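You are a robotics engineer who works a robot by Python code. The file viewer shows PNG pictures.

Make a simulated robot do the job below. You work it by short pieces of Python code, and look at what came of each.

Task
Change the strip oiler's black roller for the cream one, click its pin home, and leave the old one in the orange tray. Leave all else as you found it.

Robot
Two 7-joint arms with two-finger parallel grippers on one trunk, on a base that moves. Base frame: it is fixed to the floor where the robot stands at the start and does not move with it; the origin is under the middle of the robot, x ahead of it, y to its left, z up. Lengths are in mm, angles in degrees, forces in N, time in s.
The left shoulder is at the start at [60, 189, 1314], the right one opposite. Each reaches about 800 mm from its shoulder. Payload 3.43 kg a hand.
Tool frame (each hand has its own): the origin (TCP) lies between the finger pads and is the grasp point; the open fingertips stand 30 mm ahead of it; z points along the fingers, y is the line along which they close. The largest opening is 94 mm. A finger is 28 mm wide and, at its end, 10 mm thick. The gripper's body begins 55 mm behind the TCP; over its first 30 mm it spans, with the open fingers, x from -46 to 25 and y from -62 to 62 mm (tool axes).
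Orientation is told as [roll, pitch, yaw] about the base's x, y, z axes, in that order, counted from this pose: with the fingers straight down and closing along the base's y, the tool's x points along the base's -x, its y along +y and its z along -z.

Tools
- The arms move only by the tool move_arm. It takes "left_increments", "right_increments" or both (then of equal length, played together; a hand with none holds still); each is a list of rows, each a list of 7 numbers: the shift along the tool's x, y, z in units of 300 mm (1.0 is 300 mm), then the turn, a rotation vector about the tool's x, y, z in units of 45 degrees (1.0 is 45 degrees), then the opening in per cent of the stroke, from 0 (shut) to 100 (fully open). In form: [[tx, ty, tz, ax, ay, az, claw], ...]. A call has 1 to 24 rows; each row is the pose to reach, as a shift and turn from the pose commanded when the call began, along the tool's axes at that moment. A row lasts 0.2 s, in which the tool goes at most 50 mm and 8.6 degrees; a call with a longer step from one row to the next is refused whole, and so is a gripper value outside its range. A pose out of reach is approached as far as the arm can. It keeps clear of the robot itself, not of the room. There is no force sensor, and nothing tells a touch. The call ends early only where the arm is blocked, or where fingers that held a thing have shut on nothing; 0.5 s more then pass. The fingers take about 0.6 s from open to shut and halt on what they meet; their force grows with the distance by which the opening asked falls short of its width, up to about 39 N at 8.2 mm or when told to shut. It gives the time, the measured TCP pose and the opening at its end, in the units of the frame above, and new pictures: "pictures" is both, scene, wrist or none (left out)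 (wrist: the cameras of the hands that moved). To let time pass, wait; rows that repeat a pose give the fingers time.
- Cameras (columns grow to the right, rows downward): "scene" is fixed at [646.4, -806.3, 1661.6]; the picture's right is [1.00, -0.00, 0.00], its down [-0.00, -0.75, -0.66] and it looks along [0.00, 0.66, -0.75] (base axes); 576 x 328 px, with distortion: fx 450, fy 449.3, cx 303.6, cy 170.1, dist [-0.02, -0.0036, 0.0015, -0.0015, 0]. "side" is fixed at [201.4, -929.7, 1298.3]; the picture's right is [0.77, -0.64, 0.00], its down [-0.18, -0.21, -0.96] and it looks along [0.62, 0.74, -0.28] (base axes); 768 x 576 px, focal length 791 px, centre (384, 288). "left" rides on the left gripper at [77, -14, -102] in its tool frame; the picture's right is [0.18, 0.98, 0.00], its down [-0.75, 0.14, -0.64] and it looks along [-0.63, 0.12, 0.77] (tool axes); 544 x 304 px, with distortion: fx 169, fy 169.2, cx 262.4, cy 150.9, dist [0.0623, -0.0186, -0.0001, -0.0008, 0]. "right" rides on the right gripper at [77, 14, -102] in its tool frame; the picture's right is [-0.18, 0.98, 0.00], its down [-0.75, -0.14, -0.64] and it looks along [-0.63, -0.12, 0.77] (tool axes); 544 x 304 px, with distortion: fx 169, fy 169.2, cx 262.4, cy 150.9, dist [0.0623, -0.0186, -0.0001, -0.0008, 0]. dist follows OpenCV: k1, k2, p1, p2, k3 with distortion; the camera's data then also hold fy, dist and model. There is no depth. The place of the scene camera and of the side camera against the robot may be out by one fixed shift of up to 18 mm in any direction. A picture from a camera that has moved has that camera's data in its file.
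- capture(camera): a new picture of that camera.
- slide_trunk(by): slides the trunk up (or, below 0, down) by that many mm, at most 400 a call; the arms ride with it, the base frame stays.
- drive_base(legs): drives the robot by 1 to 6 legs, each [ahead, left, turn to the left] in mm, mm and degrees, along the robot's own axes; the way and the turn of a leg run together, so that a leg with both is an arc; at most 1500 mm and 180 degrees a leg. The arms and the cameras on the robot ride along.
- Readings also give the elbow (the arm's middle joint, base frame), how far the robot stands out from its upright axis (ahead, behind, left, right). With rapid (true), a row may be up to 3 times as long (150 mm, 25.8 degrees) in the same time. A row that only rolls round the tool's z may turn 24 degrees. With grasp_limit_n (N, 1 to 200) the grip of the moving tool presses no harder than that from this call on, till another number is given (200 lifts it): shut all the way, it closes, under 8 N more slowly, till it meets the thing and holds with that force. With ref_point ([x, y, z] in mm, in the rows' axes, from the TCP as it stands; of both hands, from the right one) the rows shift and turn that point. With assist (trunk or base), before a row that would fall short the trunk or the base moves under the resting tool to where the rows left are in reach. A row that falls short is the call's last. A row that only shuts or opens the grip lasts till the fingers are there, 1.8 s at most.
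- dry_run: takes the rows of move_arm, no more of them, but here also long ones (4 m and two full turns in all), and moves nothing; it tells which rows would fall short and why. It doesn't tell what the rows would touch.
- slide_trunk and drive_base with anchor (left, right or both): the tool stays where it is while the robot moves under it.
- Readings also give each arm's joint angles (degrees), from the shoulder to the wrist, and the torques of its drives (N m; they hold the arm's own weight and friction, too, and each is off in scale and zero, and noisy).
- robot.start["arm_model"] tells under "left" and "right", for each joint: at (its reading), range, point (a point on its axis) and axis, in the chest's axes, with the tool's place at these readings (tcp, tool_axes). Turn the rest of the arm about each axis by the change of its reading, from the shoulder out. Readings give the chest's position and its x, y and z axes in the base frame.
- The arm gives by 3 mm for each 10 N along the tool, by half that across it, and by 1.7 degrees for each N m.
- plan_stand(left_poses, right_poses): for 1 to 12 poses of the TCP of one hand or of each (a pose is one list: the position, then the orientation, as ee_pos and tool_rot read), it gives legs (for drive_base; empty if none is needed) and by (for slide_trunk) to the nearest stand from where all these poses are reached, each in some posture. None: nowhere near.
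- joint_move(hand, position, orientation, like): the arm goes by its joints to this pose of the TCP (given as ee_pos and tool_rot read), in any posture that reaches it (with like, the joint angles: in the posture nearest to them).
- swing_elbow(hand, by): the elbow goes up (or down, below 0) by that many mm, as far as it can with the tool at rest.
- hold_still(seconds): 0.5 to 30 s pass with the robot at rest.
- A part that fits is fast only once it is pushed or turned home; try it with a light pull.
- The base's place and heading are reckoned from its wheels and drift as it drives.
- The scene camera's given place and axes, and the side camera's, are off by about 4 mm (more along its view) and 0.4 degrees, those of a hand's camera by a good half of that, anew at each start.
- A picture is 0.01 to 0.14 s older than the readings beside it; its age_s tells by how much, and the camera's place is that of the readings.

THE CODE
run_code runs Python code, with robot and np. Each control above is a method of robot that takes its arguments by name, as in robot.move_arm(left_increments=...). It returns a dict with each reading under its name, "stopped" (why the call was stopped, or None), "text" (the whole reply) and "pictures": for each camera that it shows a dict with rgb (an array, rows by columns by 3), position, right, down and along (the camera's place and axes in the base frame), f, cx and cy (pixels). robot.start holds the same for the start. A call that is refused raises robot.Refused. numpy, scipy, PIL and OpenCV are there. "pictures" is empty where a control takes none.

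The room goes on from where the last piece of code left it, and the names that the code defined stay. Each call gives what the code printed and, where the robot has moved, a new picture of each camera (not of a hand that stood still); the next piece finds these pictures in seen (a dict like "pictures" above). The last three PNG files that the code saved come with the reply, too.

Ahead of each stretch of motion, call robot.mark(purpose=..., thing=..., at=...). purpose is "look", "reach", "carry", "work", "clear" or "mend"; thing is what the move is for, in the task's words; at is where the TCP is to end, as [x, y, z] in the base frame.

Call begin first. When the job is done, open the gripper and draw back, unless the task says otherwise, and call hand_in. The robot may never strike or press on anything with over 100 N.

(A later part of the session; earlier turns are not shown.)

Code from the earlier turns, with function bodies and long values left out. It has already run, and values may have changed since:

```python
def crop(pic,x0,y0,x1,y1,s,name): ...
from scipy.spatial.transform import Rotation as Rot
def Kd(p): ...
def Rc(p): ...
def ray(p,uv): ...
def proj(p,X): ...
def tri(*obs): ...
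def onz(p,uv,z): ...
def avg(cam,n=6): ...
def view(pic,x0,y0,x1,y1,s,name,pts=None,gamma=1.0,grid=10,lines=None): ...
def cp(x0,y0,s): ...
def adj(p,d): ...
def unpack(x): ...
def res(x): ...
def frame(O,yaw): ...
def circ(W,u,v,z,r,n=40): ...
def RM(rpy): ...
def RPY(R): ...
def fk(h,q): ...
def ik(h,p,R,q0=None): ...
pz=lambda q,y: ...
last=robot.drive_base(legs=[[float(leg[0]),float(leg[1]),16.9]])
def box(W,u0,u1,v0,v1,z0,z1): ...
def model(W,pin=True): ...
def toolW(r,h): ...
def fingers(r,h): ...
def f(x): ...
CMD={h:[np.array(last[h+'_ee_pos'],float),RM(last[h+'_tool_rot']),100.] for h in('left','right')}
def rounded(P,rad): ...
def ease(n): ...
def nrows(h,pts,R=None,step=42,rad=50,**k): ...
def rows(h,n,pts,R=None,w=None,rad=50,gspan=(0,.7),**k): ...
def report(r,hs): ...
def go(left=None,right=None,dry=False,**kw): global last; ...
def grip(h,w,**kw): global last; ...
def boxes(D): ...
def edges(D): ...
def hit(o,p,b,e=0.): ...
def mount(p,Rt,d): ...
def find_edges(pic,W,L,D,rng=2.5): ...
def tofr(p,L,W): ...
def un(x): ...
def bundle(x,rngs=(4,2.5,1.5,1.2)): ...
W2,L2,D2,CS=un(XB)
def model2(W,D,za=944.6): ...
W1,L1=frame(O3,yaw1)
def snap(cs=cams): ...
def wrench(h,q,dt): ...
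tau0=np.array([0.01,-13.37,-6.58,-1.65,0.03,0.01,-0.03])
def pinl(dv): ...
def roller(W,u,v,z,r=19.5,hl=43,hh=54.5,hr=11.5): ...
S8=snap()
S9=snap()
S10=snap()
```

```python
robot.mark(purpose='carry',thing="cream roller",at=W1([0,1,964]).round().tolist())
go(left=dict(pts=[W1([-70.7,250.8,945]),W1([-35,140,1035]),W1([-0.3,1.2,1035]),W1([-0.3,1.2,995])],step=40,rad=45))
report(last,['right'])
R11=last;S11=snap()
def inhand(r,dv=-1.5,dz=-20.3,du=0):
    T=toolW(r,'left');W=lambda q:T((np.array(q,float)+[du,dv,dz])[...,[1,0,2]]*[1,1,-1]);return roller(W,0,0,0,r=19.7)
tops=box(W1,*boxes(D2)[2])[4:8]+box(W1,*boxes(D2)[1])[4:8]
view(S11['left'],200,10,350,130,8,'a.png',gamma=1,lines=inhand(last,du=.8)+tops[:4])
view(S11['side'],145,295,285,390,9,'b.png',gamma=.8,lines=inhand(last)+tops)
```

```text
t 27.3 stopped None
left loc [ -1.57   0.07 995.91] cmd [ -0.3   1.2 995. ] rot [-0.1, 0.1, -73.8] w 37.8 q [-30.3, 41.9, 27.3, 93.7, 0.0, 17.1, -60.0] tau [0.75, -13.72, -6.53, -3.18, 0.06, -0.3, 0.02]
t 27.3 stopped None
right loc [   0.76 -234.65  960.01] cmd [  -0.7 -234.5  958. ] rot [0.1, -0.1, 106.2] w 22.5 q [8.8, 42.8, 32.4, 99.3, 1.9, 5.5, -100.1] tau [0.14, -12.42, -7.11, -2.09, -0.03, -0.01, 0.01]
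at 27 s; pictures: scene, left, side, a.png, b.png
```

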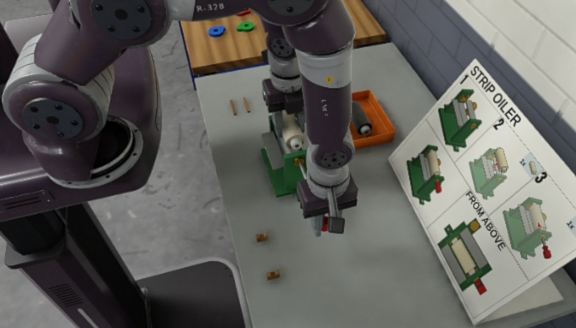

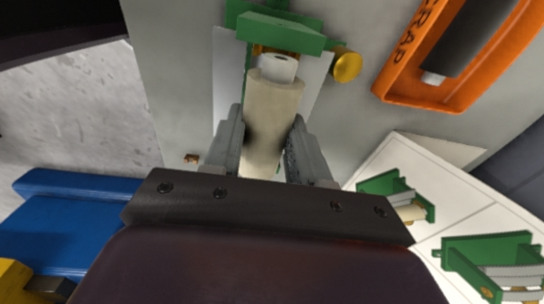

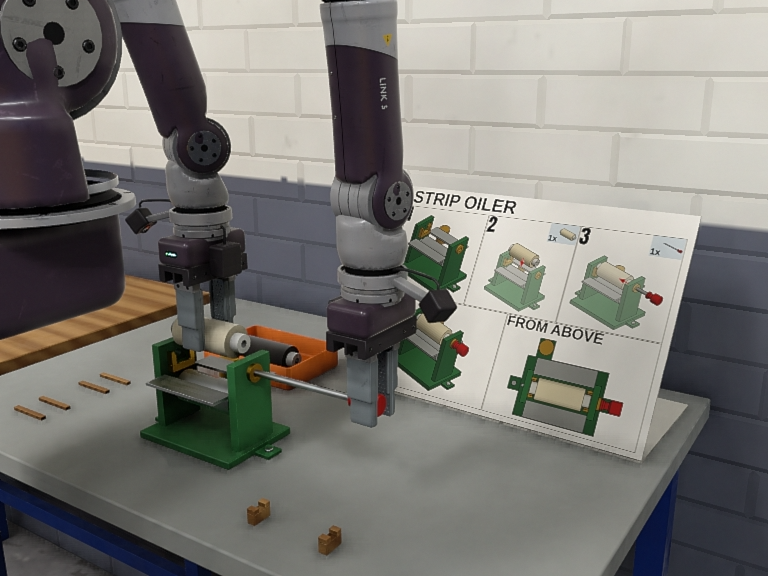

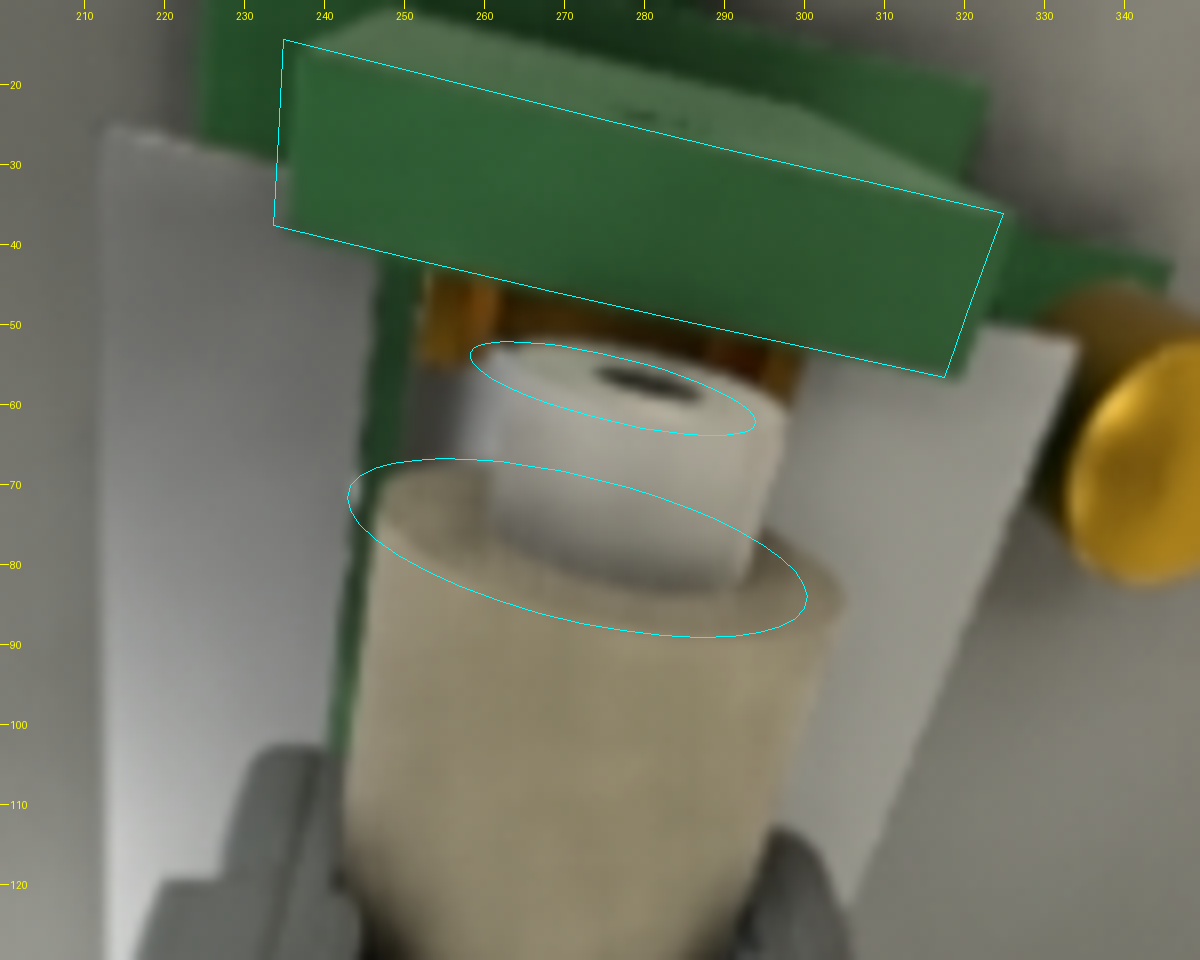

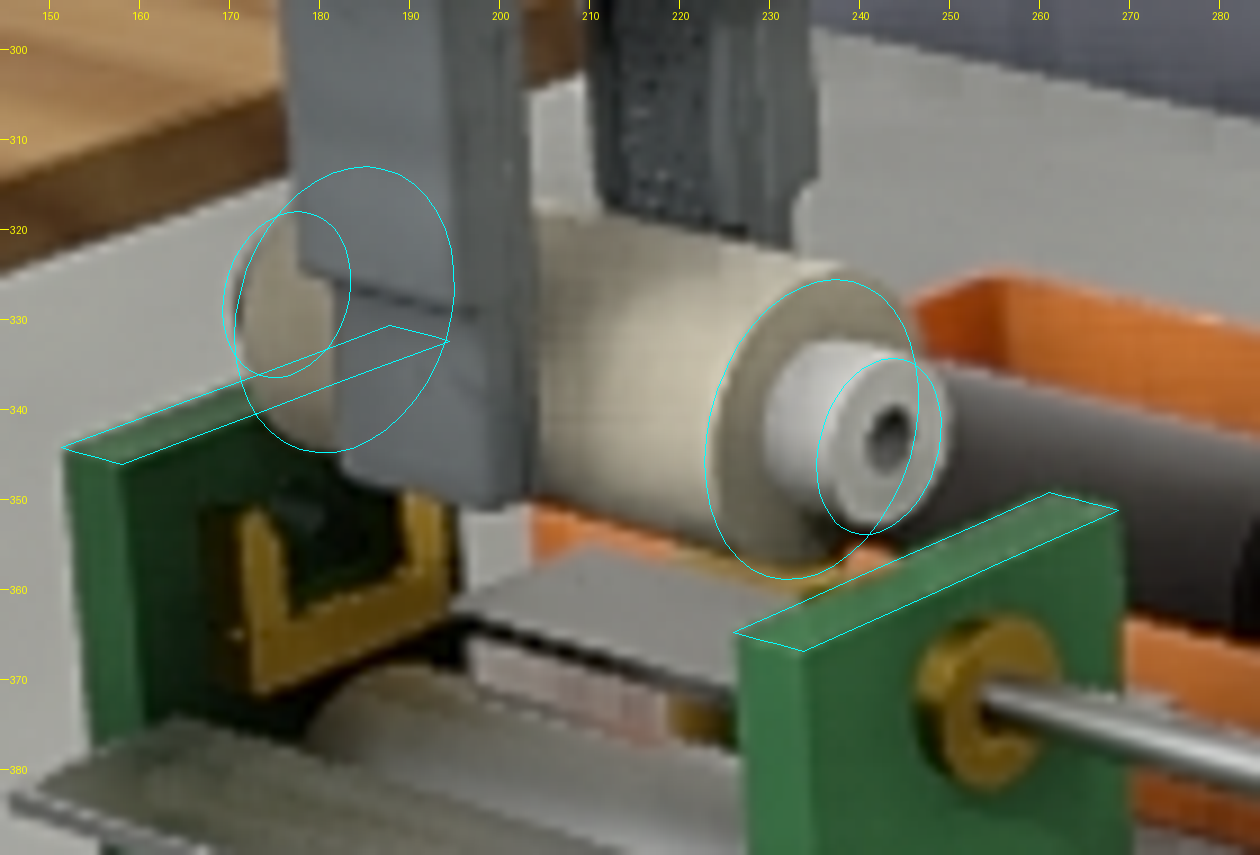

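```python
def tcpcam(h):
    p=robot.capture(camera=h)['pictures'][h];return L1(p['position']-RM(last[h+'_tool_rot'])@np.array([77,-14 if h=='left' else 14,-102.]))
print(tcpcam('left'),tcpcam('right'))
go(left=dict(pts=[W1([-0.6,1.9,992]),W1([-0.6,1.9,963])],step=7,rad=2))
print(tcpcam('left'),tcpcam('right'))
R12=last;S12=snap()
view(S12['left'],200,10,350,130,8,'a.png',gamma=.8,lines=roller(W1,1.2,0,944)+tops[:4])
view(S12['side'],145,320,285,400,9,'b.png',gamma=.8,lines=roller(W1,0,0,944)[:2])
```

```text
[  0.58  -0.79 995.76] [   0.8  -235.    959.22]
t 29.6 stopped None
left loc [  0.07   1.05 963.91] cmd [ -0.6   1.9 963. ] rot [-0.2, 0.1, -73.5] w 37.8 q [-30.2, 47.0, 28.3, 90.2, 0.1, 14.5, -60.2] tau [1.61, -14.36, -6.72, -3.48, 0.01, -0.53, 0.0]
[  0.09  -1.03 963.13] [   0.75 -235.2   959.02]
at 30 s; pictures: scene, left, side, a.png, b.png
```

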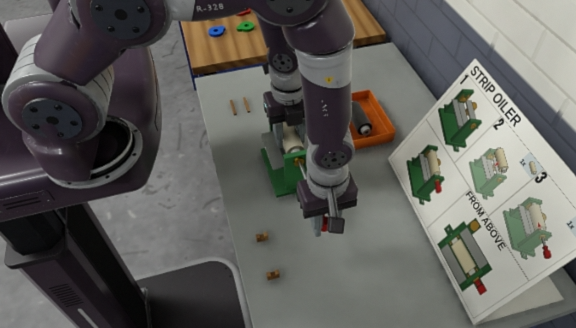

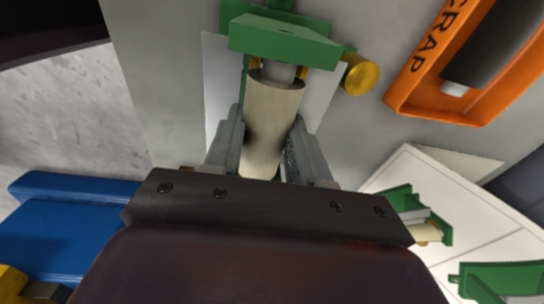

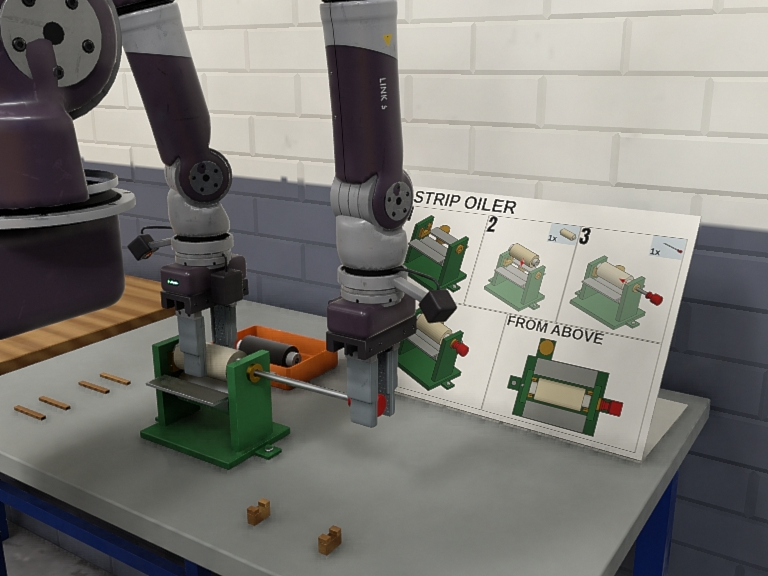

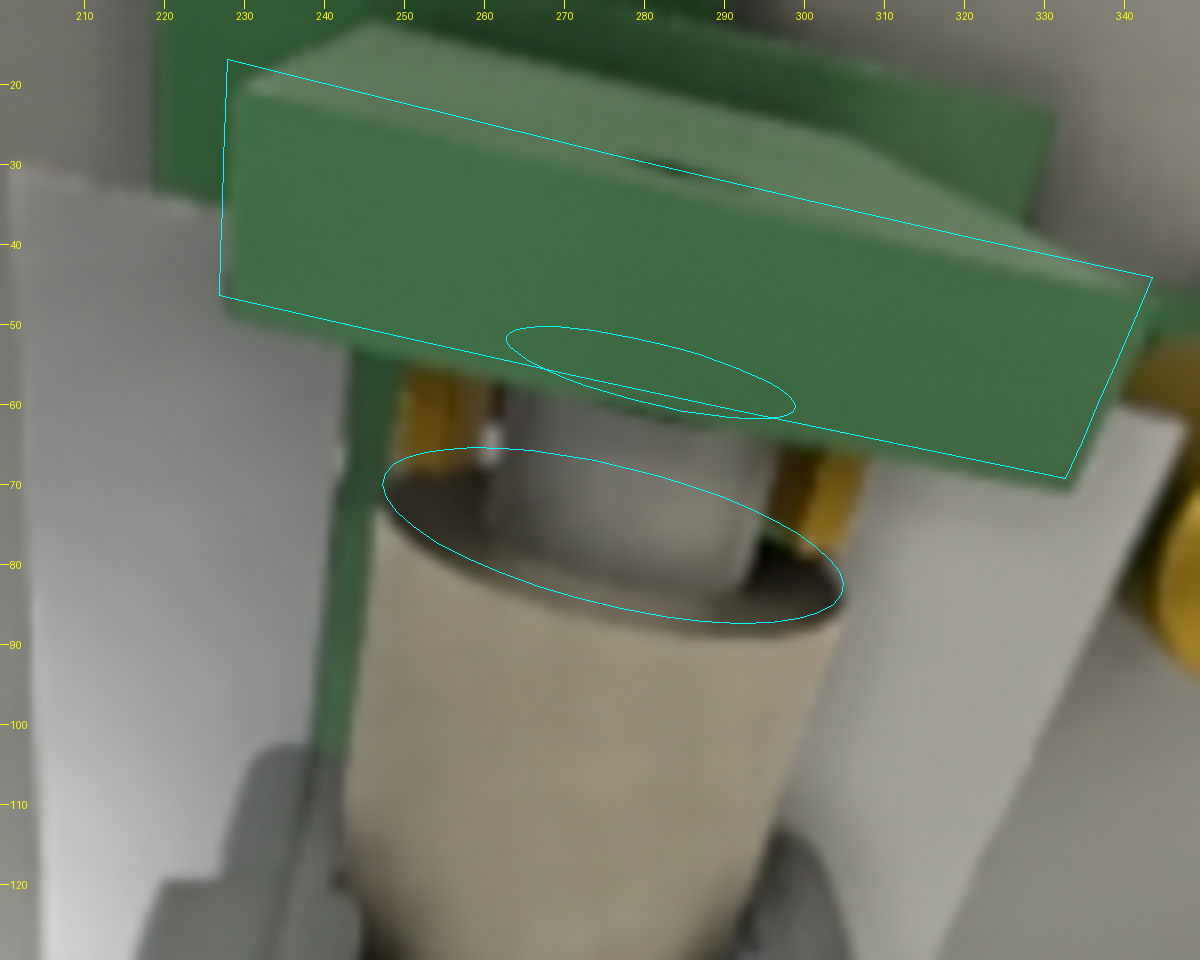

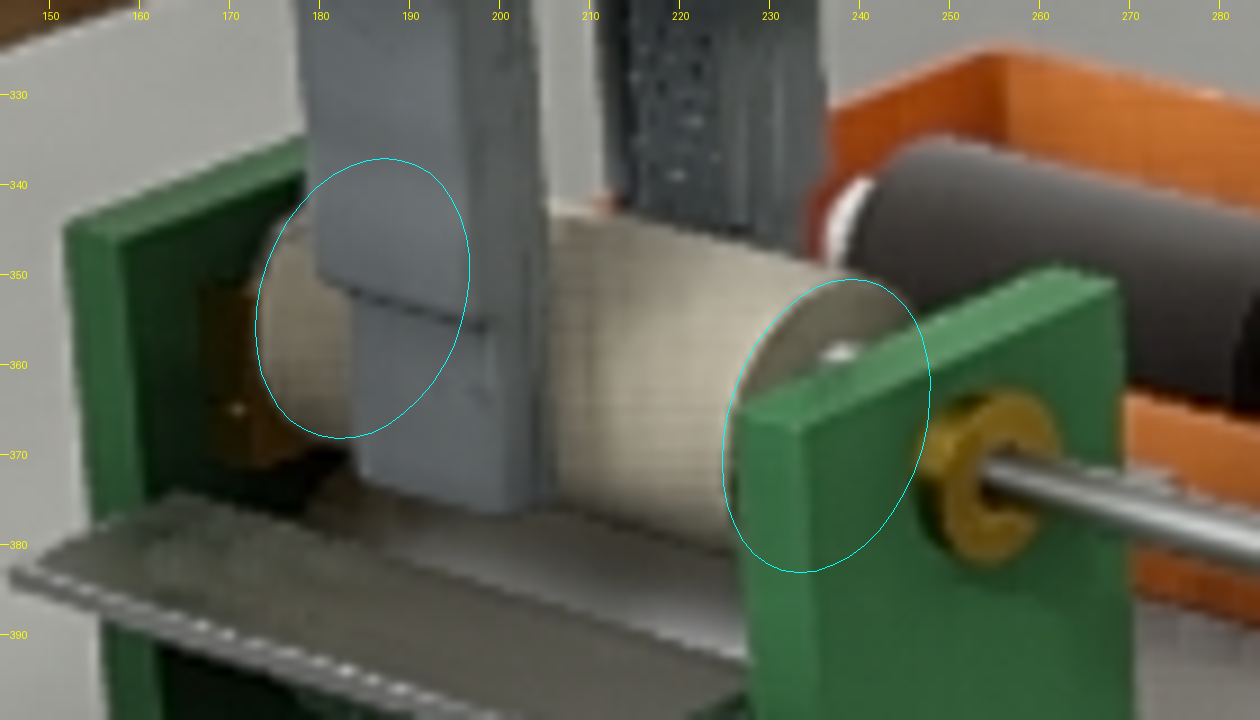

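```python
robot.mark(purpose='clear',thing="cream roller",at=W1([0,85,1075]).round().tolist())
grip('left',58)
go(left=dict(pts=[W1([-0.6,1.9,1045]),W1([0,85,1075])],step=36,rad=40))
S13=snap()
robot.mark(purpose='work',thing="pin",at=W1([0,-100,958]).round().tolist())
go(right=dict(pts=[W1([-0.9,-214,957.3])],step=6))
print(wrench('right',last['right_joint angles'],np.array(last['right_joint torques'])-np.array(R11['right_joint torques'])),tcpcam('right'))
S14=snap()
view(S14['side'],150,320,400,430,6,'a.png',gamma=.7)
view(S14['left'],200,50,330,180,7,'b.png',gamma=.7)
```

```text
t 30.2 stopped None
left loc [  1.2    1.34 964.11] cmd [ -0.6   1.9 963. ] rot [-0.3, 0.1, -73.5] w 57.8 q [-30.2, 47.0, 28.3, 90.2, 0.0, 14.6, -60.2] tau [0.32, -13.8, -6.3, -2.84, -0.06, -0.32, 0.06]
t 31.8 stopped None
left loc [   1.22   83.96 1075.11] cmd [  -0.   85. 1075.] rot [-0.2, 0.0, -73.7] w 57.8 q [-18.1, 25.4, 27.0, 106.1, 0.2, 21.5, -72.5] tau [0.02, -10.38, -6.64, -3.97, 0.0, -0.13, 0.03]
t 33.3 stopped None
right loc [  -0.34 -214.21  957.71] cmd [  -0.9 -214.   957.3] rot [0.2, -0.2, 106.2] w 22.5 q [5.3, 42.8, 32.7, 99.6, 2.5, 4.9, -97.2] tau [-0.11, -12.21, -6.82, -2.26, 0.07, 0.11, 0.0]
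[ 0.5   1.29 -0.68  0.17  0.16 -0.02] [   0.15 -215.1   958.03]
at 33 s; pictures: scene, right, left, side, a.png, b.png
```

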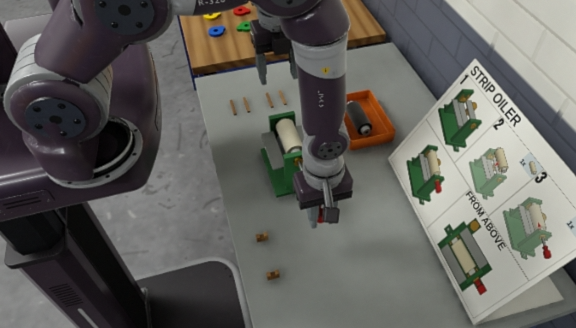

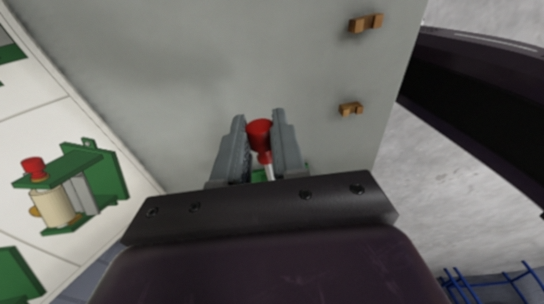

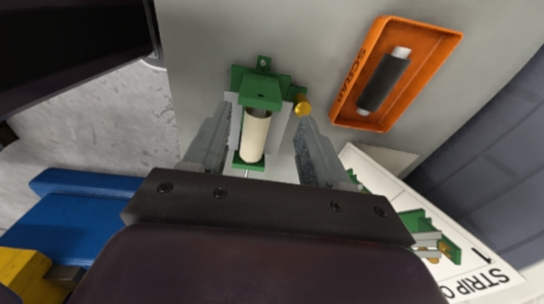

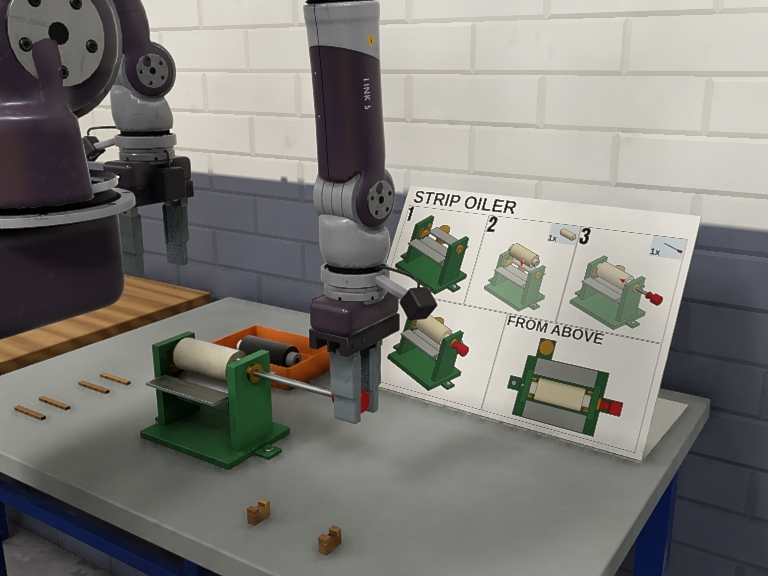

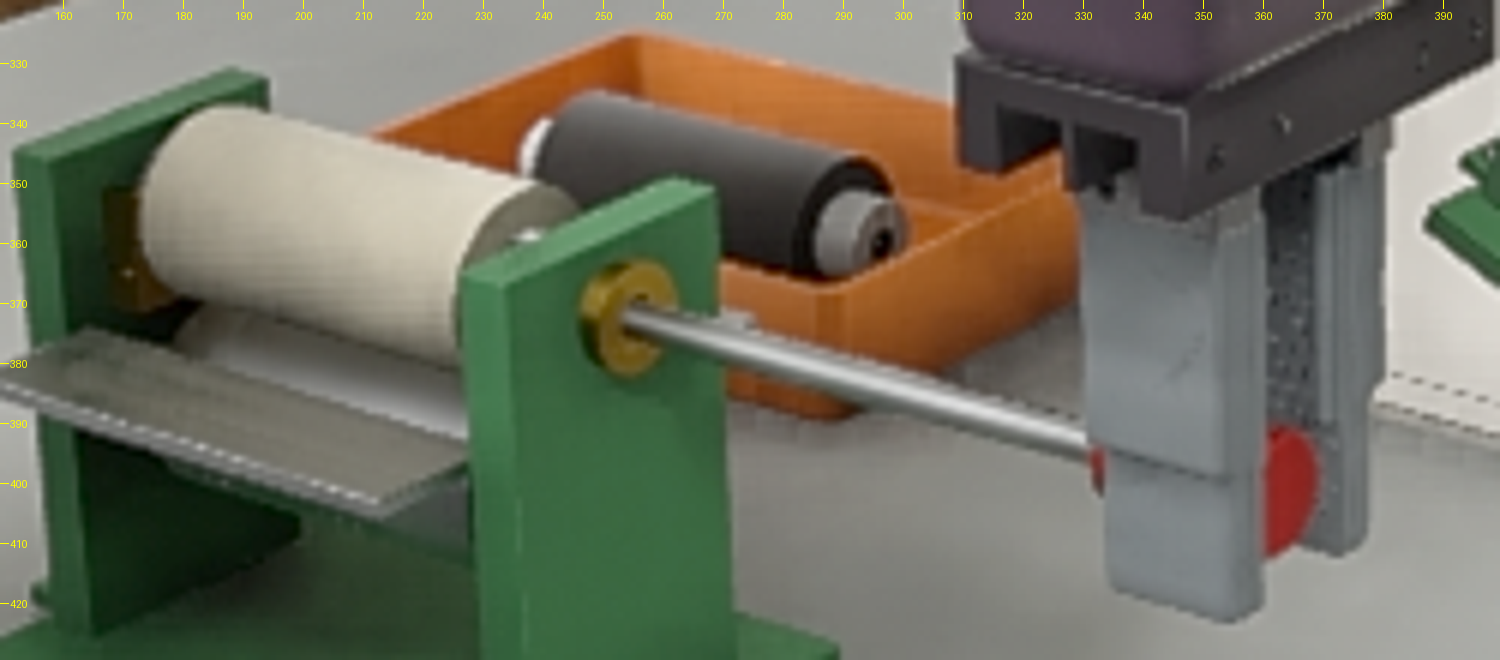

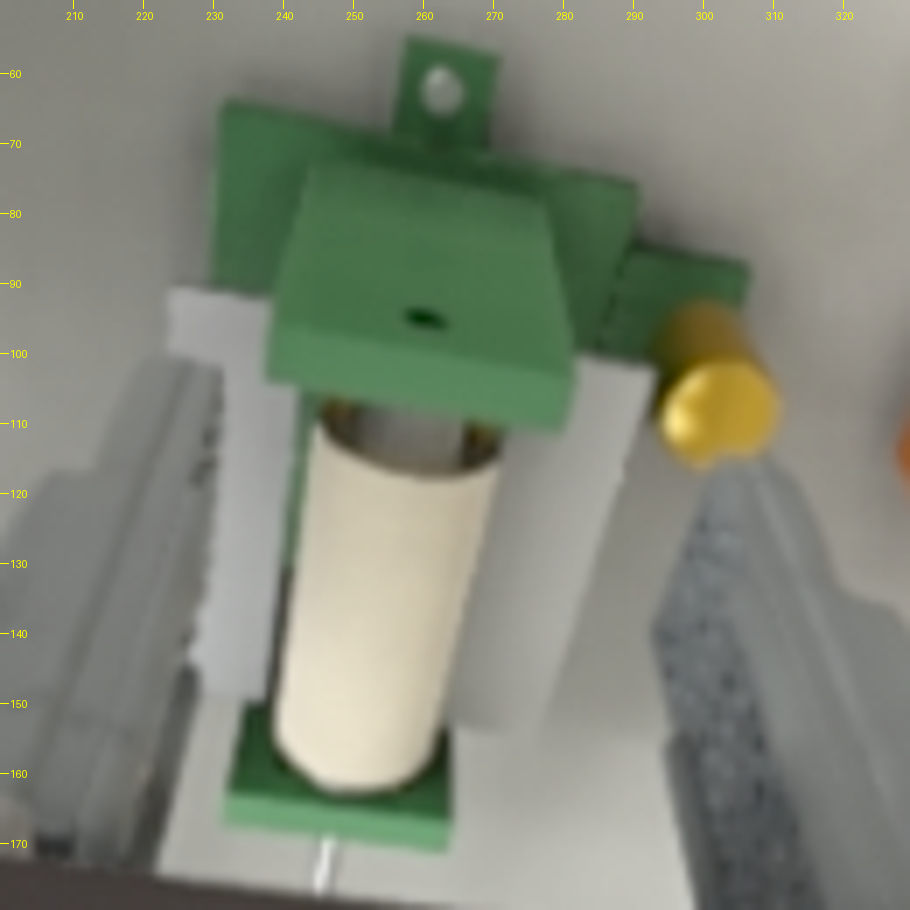

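```python
go(right=dict(pts=[W1([-0.6,-109,957.2])],step=13))
print(wrench('right',last['right_joint angles'],np.array(last['right_joint torques'])-tau0),tcpcam('right'))
S15=snap()
view(S15['side'],200,300,330,410,8,'a.png',gamma=.7)
view(S15['right'],190,70,360,190,7,'b.png',gamma=.7)
```

```text
t 35.7 stopped None
right loc [  -0.48 -111.85  957.01] cmd [  -0.6 -109.   957.2] rot [0.3, -0.1, 106.5] w 22.5 q [-12.7, 44.1, 31.2, 98.6, 0.8, 6.3, -77.8] tau [-2.87, -14.24, -8.06, -3.62, 0.39, -0.74, 0.16]
[ 2.31  9.68 -1.62 -0.08  0.1  -0.18] [  -0.39 -112.58  957.78]
at 36 s; pictures: scene, right, side, a.png, b.png
```

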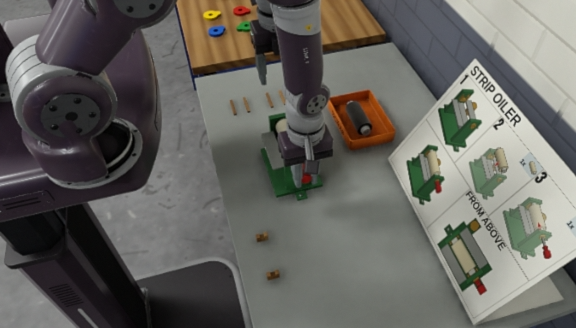

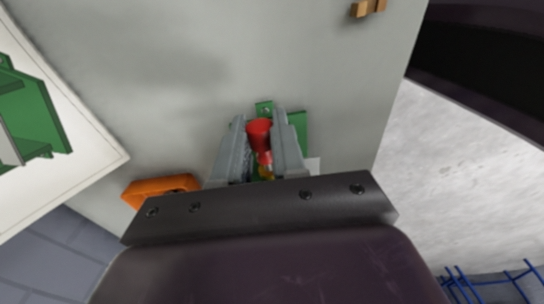

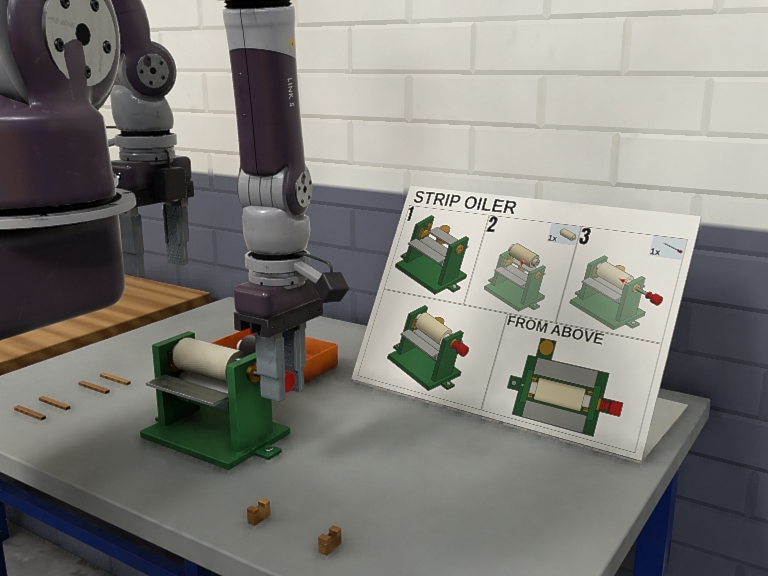

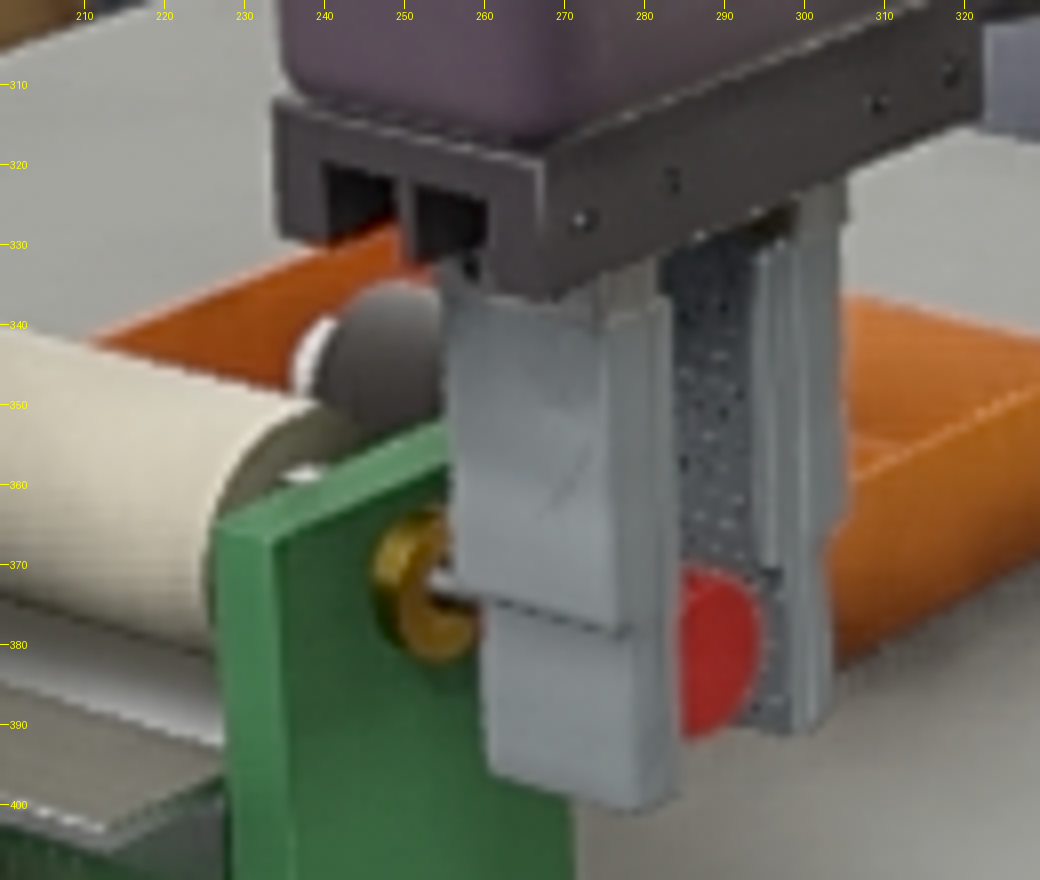

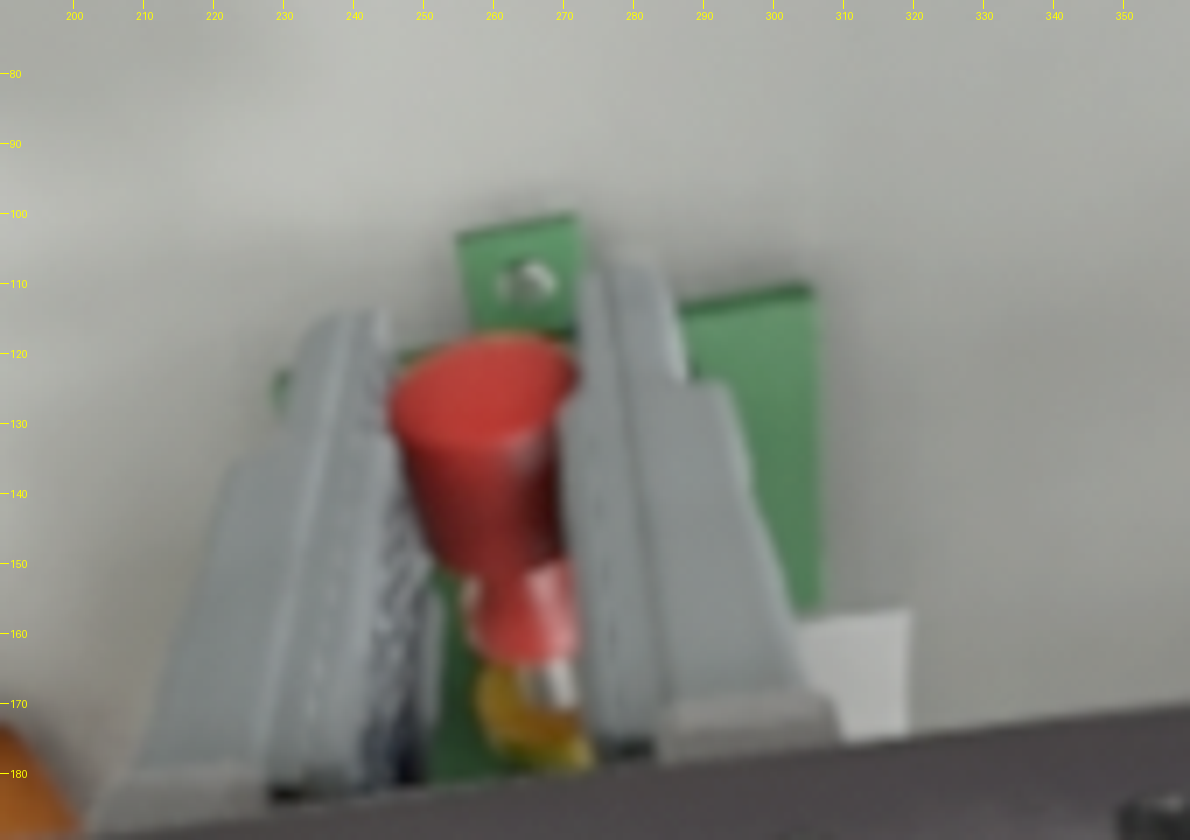

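```python
go(right=dict(pts=[W1([-1.0,-91,957.3])],R=Rot.from_euler('z',.2,degrees=True).as_matrix()@CMD['right'][1],step=4))
print(wrench('right',last['right_joint angles'],np.array(last['right_joint torques'])-tau0),tcpcam('right'))
S16=snap()
view(S16['side'],200,300,330,410,8,'a.png',gamma=.7)
view(S16['right'],190,70,360,190,7,'b.png',gamma=.7)
view(S16['left'],220,60,310,130,10,'c.png',gamma=.7,pts=W1([[0,72.4,944.3]]))
```

```text
t 37.6 stopped None
right loc [  0.06 -98.98 957.61] cmd [ -1.  -91.  957.3] rot [0.3, 0.3, 106.3] w 22.5 q [-15.7, 44.5, 30.6, 98.2, -4.0, 7.2, -70.1] tau [-9.59, -13.82, -8.38, -4.53, 0.95, -1.44, -0.11]
[-1.54 30.51 -4.08  0.34  0.49 -0.  ] [ -0.45 -99.18 957.14]
at 38 s; pictures: scene, right, side, a.png, b.png, c.png
```

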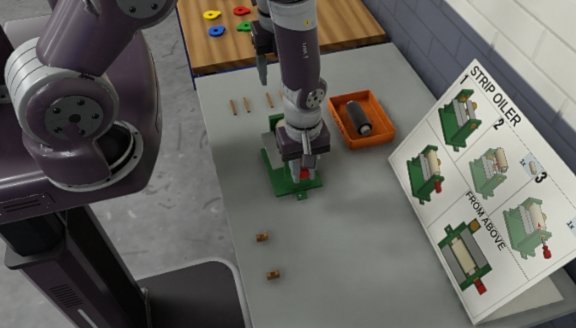

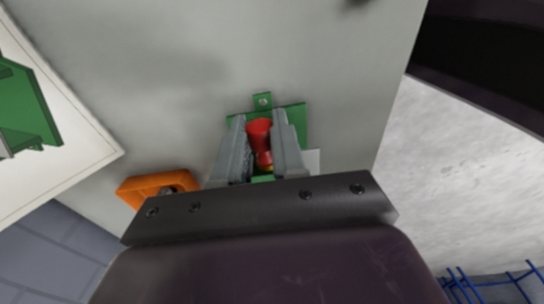

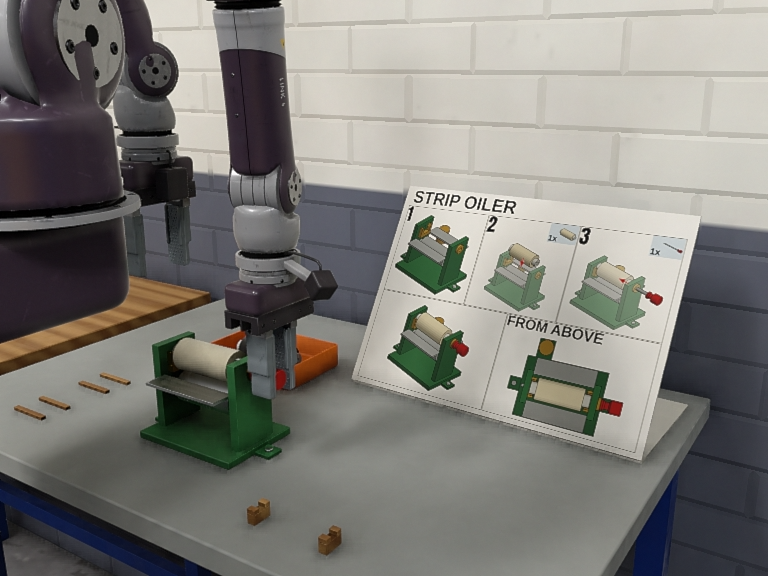

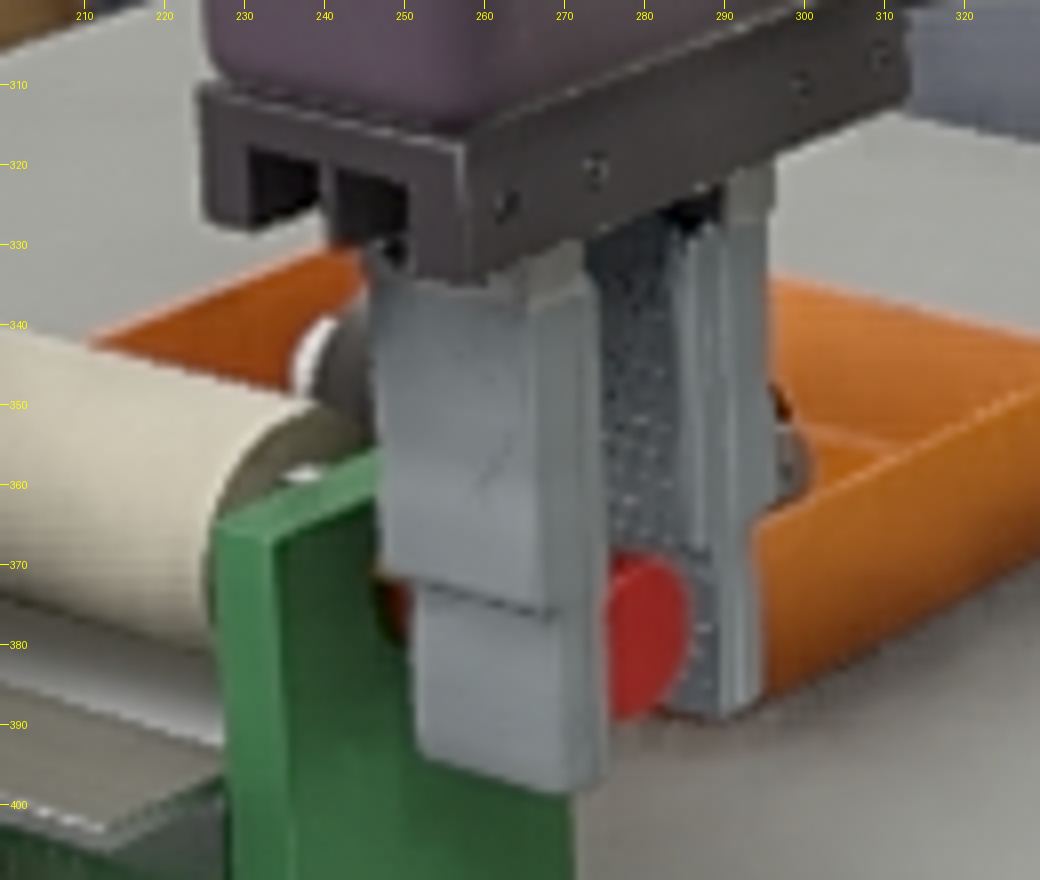

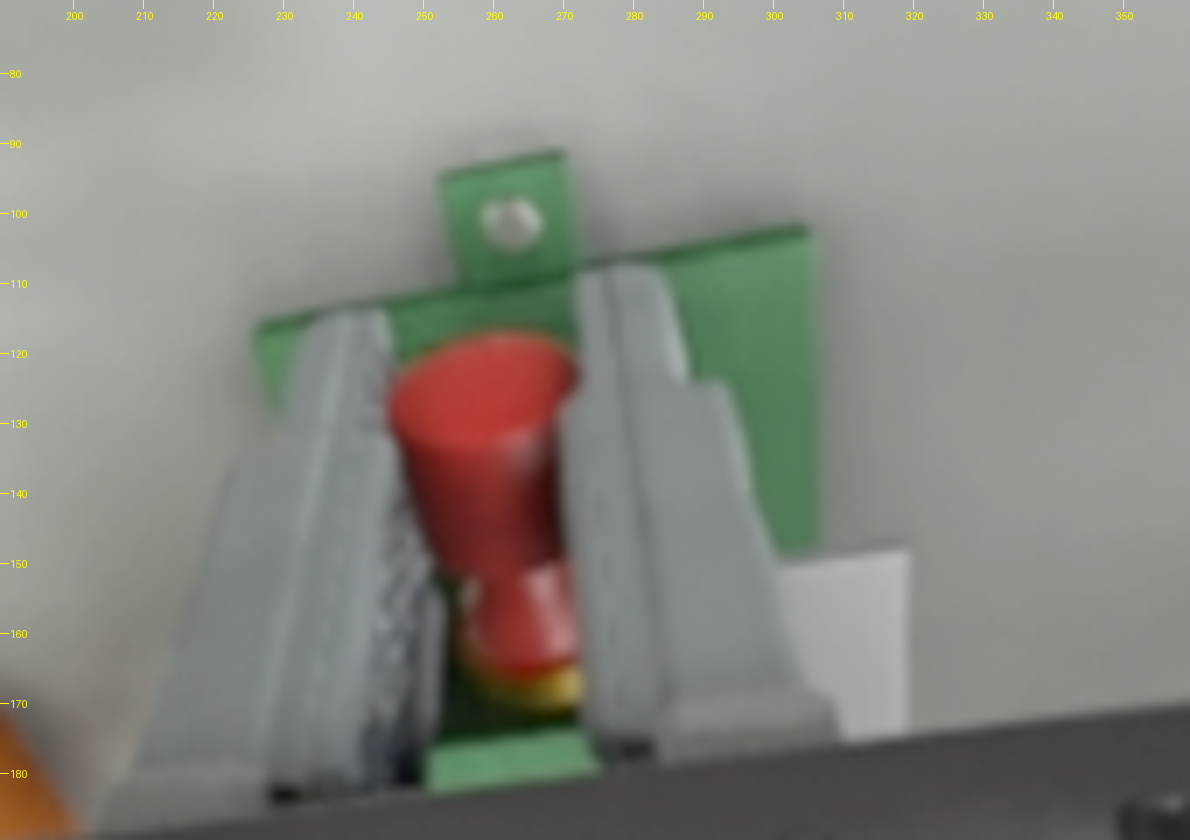

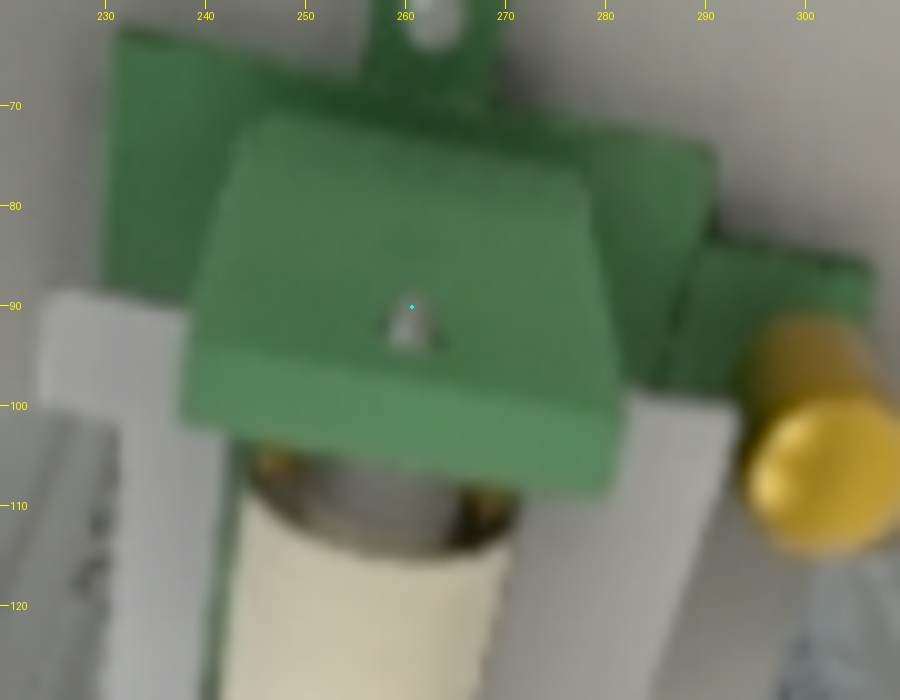

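```python
go(right=dict(pts=[W1([-1.0,-101.5,957.5])],step=4.5))
print(wrench('right',last['right_joint angles'],np.array(last['right_joint torques'])-tau0),tcpcam('right'))
S17=snap()
view(S17['side'],200,300,330,410,8,'a.png',gamma=.7)
view(S17['right'],190,70,360,190,7,'b.png',gamma=.7)
view(S17['left'],220,60,310,130,10,'c.png',gamma=.7,pts=W1([[0,72.4,944.3]]))
```

```text
t 38.5 stopped None
right loc [  0.34 -99.07 957.61] cmd [  -1.  -101.5  957.5] rot [0.5, 0.2, 106.8] w 22.5 q [-14.5, 44.3, 30.9, 98.2, -0.4, 6.8, -75.1] tau [1.22, -13.22, -7.56, -2.85, -0.01, -0.21, -0.04]
[ 3.76 -2.4  -1.28 -0.01  0.39 -0.01] [ -0.52 -99.17 957.23]
at 39 s; pictures: scene, left, side, a.png, b.png, c.png
```

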